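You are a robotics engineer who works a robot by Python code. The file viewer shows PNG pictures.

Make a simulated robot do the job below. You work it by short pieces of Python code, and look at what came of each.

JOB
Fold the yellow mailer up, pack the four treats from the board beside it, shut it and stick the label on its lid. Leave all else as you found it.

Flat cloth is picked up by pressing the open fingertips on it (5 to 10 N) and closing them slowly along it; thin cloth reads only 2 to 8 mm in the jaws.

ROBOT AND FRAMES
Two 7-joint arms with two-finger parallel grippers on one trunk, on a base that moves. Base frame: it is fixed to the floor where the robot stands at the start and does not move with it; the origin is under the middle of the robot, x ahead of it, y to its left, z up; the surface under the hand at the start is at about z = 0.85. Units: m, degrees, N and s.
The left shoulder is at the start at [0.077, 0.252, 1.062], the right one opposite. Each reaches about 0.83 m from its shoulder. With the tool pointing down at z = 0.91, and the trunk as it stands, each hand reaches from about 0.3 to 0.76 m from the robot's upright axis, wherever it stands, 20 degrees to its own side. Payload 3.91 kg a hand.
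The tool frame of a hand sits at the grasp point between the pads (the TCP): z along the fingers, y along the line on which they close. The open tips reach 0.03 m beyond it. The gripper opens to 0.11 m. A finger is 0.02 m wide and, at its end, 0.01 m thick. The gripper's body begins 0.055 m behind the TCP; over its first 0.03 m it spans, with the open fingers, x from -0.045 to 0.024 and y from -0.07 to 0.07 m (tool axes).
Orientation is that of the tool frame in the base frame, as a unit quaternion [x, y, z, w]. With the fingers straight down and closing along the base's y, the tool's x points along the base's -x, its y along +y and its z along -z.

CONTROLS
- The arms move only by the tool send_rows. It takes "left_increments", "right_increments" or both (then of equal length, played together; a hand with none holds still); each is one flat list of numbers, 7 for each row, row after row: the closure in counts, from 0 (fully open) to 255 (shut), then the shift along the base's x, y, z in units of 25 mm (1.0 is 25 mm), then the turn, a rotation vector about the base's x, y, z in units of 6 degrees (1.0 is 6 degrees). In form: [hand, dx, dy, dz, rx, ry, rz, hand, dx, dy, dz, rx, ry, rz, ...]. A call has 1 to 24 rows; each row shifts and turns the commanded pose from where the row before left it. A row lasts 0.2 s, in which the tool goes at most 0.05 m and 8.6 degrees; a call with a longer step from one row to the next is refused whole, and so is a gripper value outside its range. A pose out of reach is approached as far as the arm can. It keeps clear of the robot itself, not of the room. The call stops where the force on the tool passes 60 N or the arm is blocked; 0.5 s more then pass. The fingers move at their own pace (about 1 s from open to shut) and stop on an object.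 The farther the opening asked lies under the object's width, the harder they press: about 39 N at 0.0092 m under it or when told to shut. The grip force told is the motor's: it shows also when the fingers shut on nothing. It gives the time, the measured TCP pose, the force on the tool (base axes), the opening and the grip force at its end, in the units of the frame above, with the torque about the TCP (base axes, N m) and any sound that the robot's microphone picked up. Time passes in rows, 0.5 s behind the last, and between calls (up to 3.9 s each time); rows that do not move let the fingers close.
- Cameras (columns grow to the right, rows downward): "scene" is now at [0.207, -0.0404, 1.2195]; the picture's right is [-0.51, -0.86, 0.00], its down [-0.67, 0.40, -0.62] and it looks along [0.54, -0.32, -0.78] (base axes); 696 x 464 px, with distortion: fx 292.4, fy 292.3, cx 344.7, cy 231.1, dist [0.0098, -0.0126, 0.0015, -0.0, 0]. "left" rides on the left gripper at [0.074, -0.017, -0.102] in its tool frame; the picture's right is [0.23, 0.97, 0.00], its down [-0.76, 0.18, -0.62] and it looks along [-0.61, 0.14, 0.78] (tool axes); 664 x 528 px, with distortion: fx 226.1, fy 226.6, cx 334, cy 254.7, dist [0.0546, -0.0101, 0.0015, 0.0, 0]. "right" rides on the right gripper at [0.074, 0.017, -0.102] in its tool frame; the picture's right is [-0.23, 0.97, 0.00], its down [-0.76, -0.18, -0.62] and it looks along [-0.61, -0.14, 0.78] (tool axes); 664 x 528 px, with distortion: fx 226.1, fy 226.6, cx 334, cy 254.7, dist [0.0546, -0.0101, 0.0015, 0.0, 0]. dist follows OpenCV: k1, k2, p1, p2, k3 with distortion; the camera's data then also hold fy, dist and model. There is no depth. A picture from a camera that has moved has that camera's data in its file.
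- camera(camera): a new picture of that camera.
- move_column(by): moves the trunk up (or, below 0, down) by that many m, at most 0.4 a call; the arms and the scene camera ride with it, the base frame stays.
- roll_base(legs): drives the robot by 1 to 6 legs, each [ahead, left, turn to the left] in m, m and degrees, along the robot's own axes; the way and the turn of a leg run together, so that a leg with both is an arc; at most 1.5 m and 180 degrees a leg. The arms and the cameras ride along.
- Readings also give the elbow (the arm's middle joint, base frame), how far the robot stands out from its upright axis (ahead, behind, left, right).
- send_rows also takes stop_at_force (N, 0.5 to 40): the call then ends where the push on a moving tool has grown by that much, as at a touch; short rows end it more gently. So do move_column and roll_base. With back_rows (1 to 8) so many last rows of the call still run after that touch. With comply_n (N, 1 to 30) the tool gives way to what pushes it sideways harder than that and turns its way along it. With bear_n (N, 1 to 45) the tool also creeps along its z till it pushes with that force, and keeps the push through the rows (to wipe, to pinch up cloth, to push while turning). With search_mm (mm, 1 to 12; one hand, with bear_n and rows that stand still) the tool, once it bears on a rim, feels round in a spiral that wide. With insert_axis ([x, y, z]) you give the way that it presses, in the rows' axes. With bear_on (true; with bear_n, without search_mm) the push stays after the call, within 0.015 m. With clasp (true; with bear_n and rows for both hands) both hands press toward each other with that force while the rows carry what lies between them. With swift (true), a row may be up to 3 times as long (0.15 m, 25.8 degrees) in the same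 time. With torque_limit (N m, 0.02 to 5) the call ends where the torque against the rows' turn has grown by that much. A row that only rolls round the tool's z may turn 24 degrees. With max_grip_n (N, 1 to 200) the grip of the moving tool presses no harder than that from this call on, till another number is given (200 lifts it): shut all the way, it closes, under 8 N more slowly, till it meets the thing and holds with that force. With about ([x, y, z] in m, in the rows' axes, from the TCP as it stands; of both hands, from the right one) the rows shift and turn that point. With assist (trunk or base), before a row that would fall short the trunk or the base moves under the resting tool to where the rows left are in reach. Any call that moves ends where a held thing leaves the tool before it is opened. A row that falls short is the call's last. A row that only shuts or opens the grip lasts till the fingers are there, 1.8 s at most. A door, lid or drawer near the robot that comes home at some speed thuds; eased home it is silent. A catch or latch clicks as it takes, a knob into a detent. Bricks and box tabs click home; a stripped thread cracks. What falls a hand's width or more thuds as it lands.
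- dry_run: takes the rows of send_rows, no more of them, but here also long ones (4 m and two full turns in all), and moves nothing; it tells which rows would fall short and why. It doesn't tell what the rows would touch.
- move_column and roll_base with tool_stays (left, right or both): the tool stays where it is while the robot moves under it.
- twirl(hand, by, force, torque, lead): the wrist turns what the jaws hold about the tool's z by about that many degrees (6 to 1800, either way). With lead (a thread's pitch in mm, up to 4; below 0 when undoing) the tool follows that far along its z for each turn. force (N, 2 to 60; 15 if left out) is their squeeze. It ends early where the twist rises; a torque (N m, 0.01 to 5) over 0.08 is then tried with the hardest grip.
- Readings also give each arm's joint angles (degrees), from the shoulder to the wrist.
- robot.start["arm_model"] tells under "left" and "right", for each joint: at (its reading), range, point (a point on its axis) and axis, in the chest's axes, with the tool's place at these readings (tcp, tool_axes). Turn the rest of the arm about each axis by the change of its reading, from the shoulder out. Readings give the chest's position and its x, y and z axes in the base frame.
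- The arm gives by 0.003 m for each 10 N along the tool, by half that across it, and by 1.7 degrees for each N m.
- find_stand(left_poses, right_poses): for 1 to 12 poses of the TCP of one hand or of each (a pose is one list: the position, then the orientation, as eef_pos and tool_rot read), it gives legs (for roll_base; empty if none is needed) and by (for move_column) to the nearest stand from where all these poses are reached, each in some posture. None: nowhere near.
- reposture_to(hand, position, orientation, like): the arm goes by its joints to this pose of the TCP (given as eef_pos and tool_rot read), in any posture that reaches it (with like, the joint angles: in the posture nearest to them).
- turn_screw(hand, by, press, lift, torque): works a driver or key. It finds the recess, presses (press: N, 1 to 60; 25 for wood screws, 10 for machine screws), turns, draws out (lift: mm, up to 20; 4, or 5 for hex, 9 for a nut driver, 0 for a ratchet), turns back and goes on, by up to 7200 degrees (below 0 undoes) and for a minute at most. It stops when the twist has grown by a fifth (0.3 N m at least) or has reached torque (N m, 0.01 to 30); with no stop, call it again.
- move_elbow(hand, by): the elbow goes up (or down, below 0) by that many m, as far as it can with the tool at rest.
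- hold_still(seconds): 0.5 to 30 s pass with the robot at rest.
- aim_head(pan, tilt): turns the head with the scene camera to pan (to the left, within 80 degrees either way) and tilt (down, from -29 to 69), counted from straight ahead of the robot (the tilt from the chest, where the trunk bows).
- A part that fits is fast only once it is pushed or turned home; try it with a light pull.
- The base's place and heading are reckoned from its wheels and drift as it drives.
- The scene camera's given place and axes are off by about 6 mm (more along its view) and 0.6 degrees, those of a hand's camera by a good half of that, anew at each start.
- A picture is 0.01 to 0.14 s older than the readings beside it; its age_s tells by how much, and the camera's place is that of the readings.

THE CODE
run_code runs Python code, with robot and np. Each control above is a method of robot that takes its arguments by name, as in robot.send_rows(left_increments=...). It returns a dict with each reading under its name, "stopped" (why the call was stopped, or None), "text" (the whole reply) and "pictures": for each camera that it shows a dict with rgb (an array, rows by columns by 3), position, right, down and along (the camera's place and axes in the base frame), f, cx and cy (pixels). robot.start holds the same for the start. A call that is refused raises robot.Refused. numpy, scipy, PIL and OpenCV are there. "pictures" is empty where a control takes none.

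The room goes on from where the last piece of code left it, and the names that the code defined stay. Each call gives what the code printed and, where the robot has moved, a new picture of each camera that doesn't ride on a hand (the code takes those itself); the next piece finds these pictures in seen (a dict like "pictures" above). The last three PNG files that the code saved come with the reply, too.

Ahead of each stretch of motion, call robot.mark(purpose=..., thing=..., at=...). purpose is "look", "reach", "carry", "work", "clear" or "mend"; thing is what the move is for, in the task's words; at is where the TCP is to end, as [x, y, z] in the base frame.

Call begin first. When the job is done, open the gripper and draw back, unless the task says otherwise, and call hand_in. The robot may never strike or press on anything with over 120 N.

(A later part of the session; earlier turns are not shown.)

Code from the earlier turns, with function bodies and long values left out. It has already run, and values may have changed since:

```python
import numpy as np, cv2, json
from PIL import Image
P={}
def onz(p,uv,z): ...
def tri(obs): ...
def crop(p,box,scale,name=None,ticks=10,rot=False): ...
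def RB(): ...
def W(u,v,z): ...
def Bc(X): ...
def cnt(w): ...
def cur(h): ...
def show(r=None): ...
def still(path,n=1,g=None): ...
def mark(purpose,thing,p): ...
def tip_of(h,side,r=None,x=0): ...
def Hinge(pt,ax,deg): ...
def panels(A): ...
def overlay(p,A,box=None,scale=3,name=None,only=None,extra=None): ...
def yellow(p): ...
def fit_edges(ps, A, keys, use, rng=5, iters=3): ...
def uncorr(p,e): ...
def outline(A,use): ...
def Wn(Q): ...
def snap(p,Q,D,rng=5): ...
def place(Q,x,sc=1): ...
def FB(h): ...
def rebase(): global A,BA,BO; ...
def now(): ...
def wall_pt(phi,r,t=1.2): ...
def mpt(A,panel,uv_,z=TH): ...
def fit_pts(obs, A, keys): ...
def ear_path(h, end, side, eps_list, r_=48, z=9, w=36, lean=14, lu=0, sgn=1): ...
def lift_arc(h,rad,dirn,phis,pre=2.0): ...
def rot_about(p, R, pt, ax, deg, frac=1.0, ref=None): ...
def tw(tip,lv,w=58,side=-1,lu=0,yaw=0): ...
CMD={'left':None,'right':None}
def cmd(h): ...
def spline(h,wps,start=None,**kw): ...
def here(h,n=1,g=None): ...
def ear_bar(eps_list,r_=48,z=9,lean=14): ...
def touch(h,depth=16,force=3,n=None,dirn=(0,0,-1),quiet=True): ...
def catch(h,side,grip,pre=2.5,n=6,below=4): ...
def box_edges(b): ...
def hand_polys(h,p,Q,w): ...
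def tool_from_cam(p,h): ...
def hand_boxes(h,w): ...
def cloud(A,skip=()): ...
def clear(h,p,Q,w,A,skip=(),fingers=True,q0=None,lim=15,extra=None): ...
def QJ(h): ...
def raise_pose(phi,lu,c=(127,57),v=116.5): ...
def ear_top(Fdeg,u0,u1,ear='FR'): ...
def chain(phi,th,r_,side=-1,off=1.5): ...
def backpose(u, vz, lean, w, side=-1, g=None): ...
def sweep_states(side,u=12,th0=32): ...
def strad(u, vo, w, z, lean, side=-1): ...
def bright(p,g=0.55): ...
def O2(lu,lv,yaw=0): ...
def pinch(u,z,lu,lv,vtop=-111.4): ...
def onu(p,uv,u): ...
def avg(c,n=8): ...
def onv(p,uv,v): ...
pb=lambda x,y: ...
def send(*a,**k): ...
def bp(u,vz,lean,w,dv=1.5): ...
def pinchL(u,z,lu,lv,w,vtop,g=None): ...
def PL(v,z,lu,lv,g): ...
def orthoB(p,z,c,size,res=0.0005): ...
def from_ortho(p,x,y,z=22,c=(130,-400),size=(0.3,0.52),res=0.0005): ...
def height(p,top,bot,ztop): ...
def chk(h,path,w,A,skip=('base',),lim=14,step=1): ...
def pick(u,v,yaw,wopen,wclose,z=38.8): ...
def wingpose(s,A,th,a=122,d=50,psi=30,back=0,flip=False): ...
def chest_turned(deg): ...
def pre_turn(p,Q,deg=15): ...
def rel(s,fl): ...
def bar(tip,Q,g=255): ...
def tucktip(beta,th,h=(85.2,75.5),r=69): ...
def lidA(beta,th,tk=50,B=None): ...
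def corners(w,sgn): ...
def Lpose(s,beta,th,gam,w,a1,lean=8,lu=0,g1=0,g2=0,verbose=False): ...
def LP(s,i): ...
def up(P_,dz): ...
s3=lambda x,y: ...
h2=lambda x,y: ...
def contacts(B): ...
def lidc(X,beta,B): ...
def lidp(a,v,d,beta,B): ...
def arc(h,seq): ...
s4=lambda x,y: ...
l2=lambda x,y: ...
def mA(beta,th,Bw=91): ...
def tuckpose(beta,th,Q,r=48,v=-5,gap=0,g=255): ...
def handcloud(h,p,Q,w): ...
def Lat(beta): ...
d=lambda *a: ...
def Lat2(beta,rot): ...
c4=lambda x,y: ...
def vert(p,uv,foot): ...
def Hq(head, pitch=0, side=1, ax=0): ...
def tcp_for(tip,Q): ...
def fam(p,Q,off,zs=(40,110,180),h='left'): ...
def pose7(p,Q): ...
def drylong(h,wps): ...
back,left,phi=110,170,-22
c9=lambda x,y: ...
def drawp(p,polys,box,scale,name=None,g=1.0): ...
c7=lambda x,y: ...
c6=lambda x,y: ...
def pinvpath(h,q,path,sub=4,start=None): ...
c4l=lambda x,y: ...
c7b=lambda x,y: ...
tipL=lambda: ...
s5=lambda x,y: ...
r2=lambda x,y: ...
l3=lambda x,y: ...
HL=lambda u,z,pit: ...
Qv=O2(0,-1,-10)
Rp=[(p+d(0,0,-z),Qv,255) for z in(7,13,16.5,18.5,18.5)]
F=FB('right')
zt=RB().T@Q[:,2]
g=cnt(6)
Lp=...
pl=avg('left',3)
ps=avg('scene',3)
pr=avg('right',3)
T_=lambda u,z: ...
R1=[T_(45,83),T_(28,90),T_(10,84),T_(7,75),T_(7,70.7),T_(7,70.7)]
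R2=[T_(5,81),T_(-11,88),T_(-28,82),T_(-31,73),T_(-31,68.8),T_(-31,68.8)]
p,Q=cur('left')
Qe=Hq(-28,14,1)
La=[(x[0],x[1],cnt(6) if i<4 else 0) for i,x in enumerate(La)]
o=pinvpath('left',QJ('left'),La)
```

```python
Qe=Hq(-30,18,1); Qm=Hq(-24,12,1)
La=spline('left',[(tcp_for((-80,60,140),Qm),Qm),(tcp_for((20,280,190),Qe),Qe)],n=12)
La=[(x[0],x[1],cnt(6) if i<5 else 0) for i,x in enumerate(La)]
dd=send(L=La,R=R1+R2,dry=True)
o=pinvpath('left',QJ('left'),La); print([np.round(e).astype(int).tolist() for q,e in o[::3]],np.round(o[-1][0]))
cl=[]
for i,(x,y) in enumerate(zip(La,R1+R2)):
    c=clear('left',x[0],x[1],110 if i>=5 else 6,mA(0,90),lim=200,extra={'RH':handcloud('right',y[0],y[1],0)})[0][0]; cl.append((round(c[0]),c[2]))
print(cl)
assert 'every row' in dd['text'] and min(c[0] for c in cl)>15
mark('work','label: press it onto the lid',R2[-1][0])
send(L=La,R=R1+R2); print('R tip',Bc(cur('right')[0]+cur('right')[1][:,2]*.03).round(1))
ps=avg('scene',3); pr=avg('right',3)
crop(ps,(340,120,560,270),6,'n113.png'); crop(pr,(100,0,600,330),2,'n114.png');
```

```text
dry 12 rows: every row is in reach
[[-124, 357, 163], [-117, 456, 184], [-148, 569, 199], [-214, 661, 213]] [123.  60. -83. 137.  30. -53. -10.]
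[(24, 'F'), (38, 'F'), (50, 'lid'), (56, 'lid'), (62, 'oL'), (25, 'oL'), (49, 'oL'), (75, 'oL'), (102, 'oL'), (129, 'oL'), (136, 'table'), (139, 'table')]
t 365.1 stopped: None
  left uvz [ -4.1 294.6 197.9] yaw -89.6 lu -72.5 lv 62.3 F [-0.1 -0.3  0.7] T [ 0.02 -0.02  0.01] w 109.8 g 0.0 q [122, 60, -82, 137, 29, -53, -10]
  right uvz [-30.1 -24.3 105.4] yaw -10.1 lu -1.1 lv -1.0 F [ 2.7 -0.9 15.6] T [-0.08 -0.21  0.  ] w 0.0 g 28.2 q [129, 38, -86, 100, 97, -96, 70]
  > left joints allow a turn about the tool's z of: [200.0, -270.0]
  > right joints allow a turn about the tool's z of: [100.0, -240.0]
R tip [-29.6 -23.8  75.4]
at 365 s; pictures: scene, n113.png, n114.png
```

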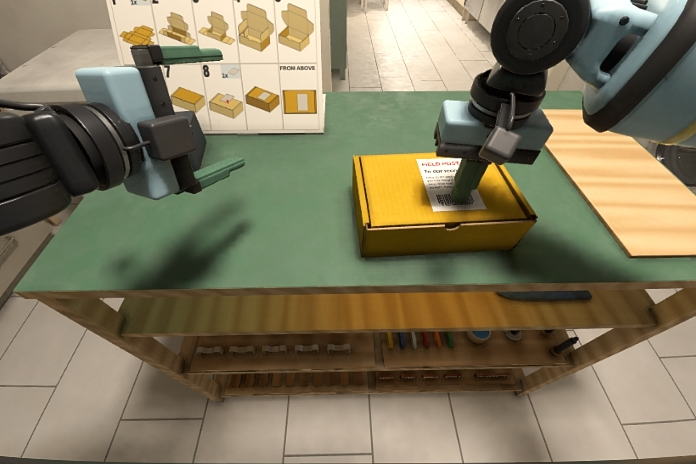

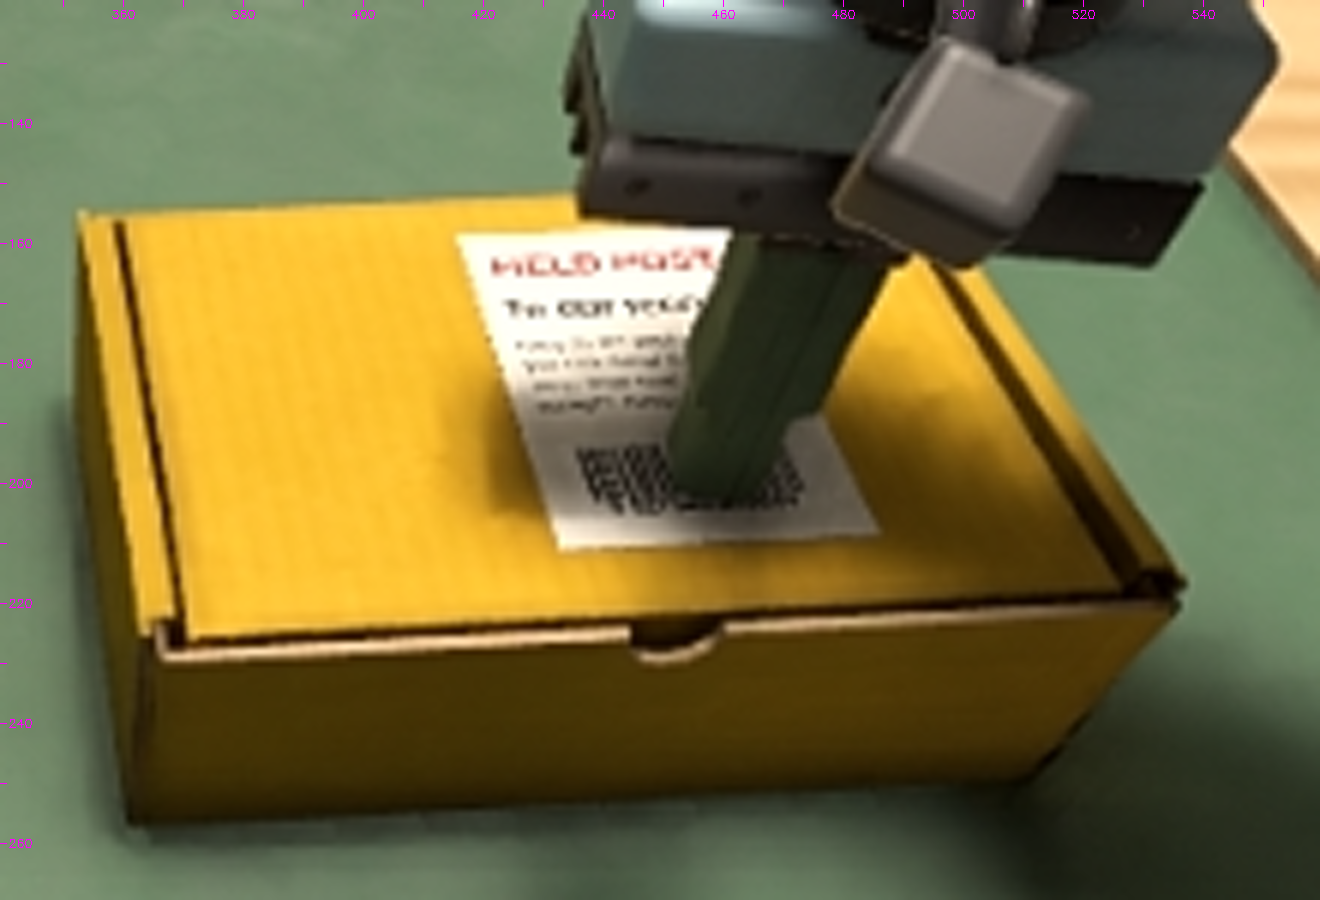

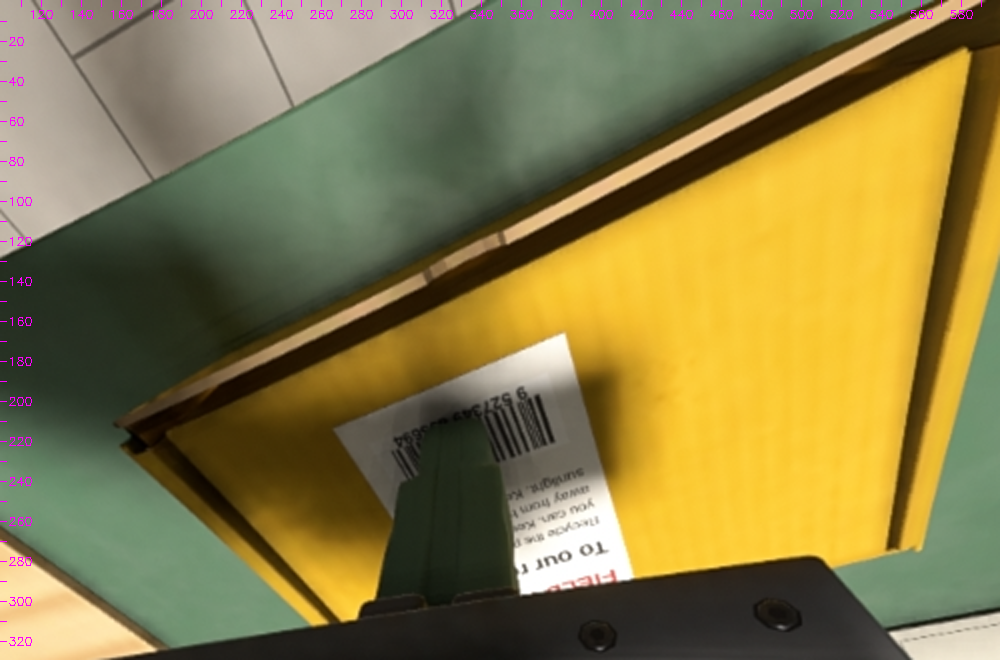

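```python
p,Q=cmd('right')
Rp=spline('right',[(p+d(0,0,45),Qv),(W(-70,-215,215),O2(-3,-10,-15))],n=8)
Rp=[(x[0],x[1],255 if i<2 else 0) for i,x in enumerate(Rp)]
mark('clear','mailer',Rp[-1][0]); send(R=Rp)
ps=avg('scene',6); pr=avg('right',3); pl=avg('left',3); P['send']=ps
crop(ps,(340,120,560,270),6,'n115.png')
Image.fromarray(np.hstack([pl['rgb'],pr['rgb']])).save('n116.png')
Image.fromarray(np.hstack([robot.start['pictures']['scene']['rgb'],P['s1']['rgb']])).save('n117.png')
```

```text
t 367.1 stopped: None
  left uvz [ -4.2 295.2 197.6] yaw -90.0 lu -72.3 lv 62.0 F [-0.2 -0.7 -0.1] T [-0.03  0.02  0.  ] w 109.8 g 0.1 q [124, 60, -84, 137, 29, -53, -9]
  right uvz [ -72.1 -219.8  214.8] yaw -15.4 lu -3.1 lv -10.2 F [ 0.1 -1.9  0. ] T [0.01 0.   0.04] w 109.7 g 0.0 q [137, 64, -76, 96, 108, -108, 51]
  > right joints allow a turn about the tool's z of: [120.0, -220.0]
at 367 s; pictures: scene, n115.png, n116.png, n117.png
```

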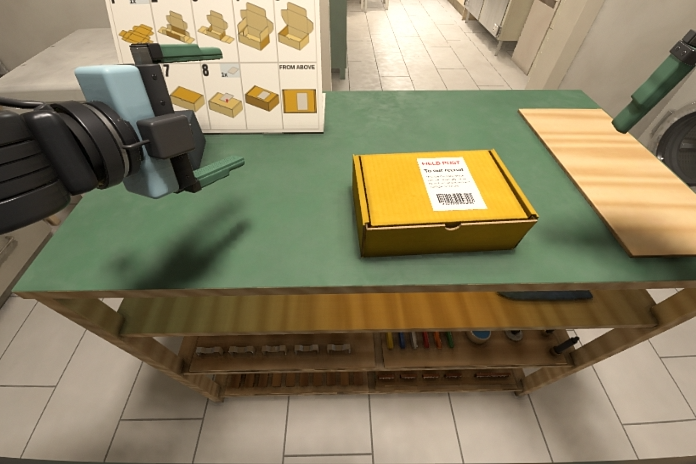

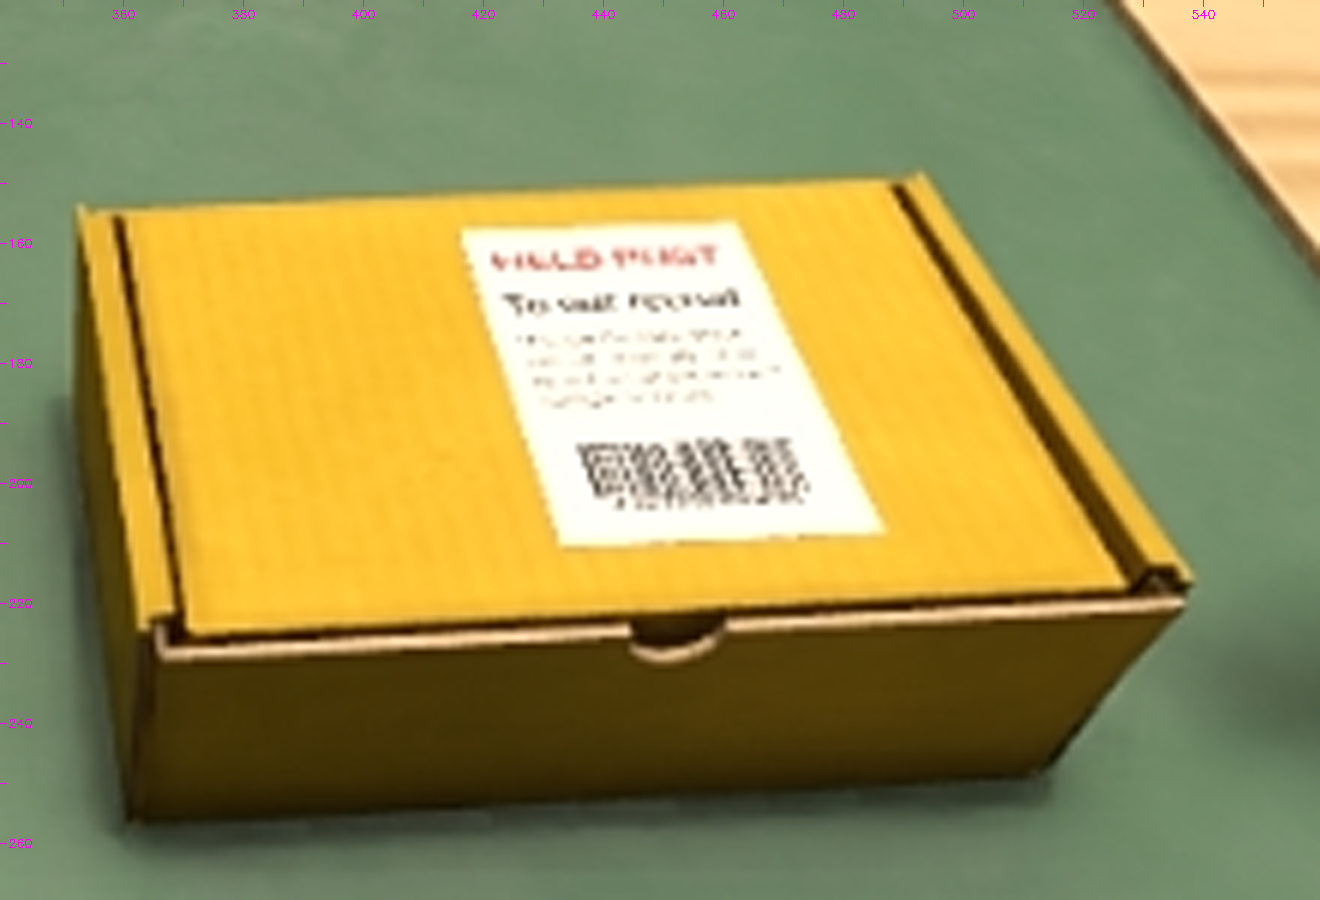

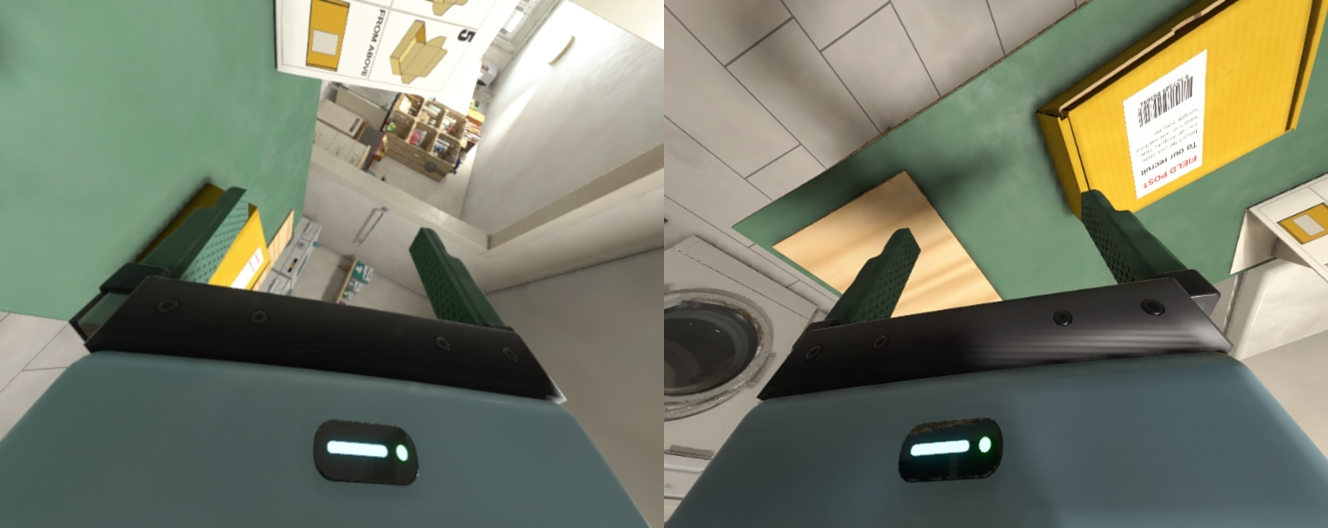

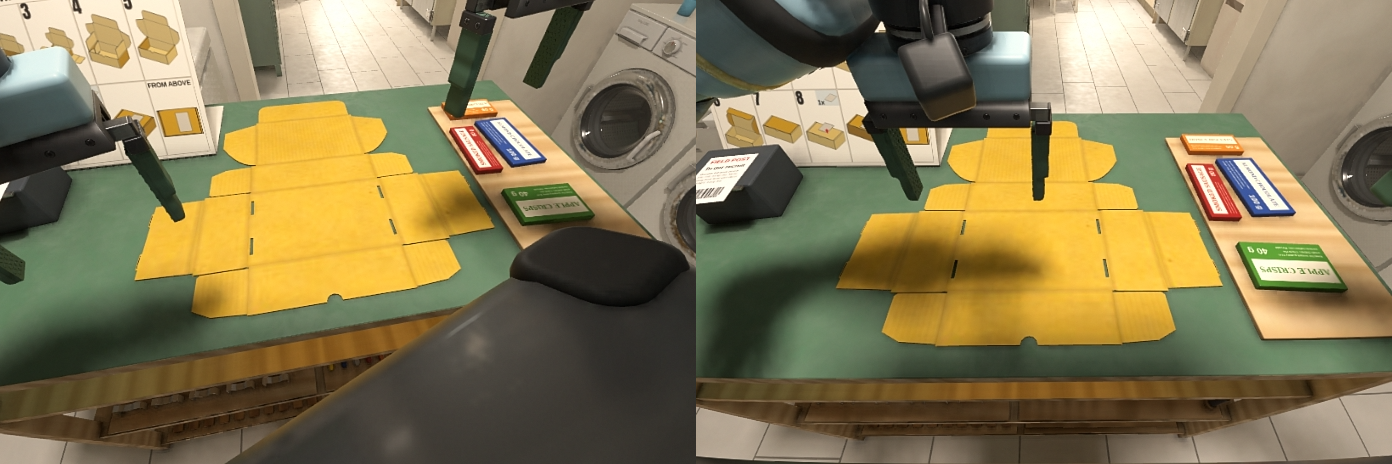

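```python
s6=lambda x,y:(340+x/6-.5,120+y/6-.5)
for n,a,b in(('lidFR',s6(1131,588),(1066-664,115)),('labFR',s6(886,531),(1124-664,101)),('labFL',s6(559,546),(1206-664,49)),('labBR',s6(738,221),(1137-664,199)),('labBL',s6(461,230),(1201-664,167))):
    X,res=tri([(ps,a),(pr,b)]); print(n,Bc(X).round(),(res*1000).round(1))
S1=P['s1']
for n,a,b,z in(('board far-left',(1165-696,138),(518,110),.012),('board near-left',(1260-696,337),(631,255),.012),('card right foot',(940-696,167),(324,132),0)):
    print(n,Bc(onz(S1,[a],0.85+z)[0]).round(),Bc(onz(ps,[b],0.85+z)[0]).round())
print('dispenser',Bc(onz(S1,[(781-696,217)],0.85)[0]).round(),Bc(onz(P['s24'],[c7b(970,712)],0.85)[0]).round())
```

```text
lidFR [ -69. -111.   71.] [0.3 0.3]
labFR [-52. -59.  75.] [0.3 0.3]
labFL [-51.  17.  73.] [0.2 0.2]
labBR [ 62. -60.  78.] [0.3 0.3]
labBL [65. 16. 76.] [0.3 0.3]
board far-left [ 327. -304.   12.] [ 323. -301.   12.]
board near-left [-101. -283.   12.] [-102. -284.   12.]
card right foot [266. 169.   0.] [273. 168.   0.]
dispenser [143. 417.   0.] [149. 418.   0.]
at 367 s; pictures: none, as the robot has not moved
```

Request:
hand_in()

```text
Handed in.
```

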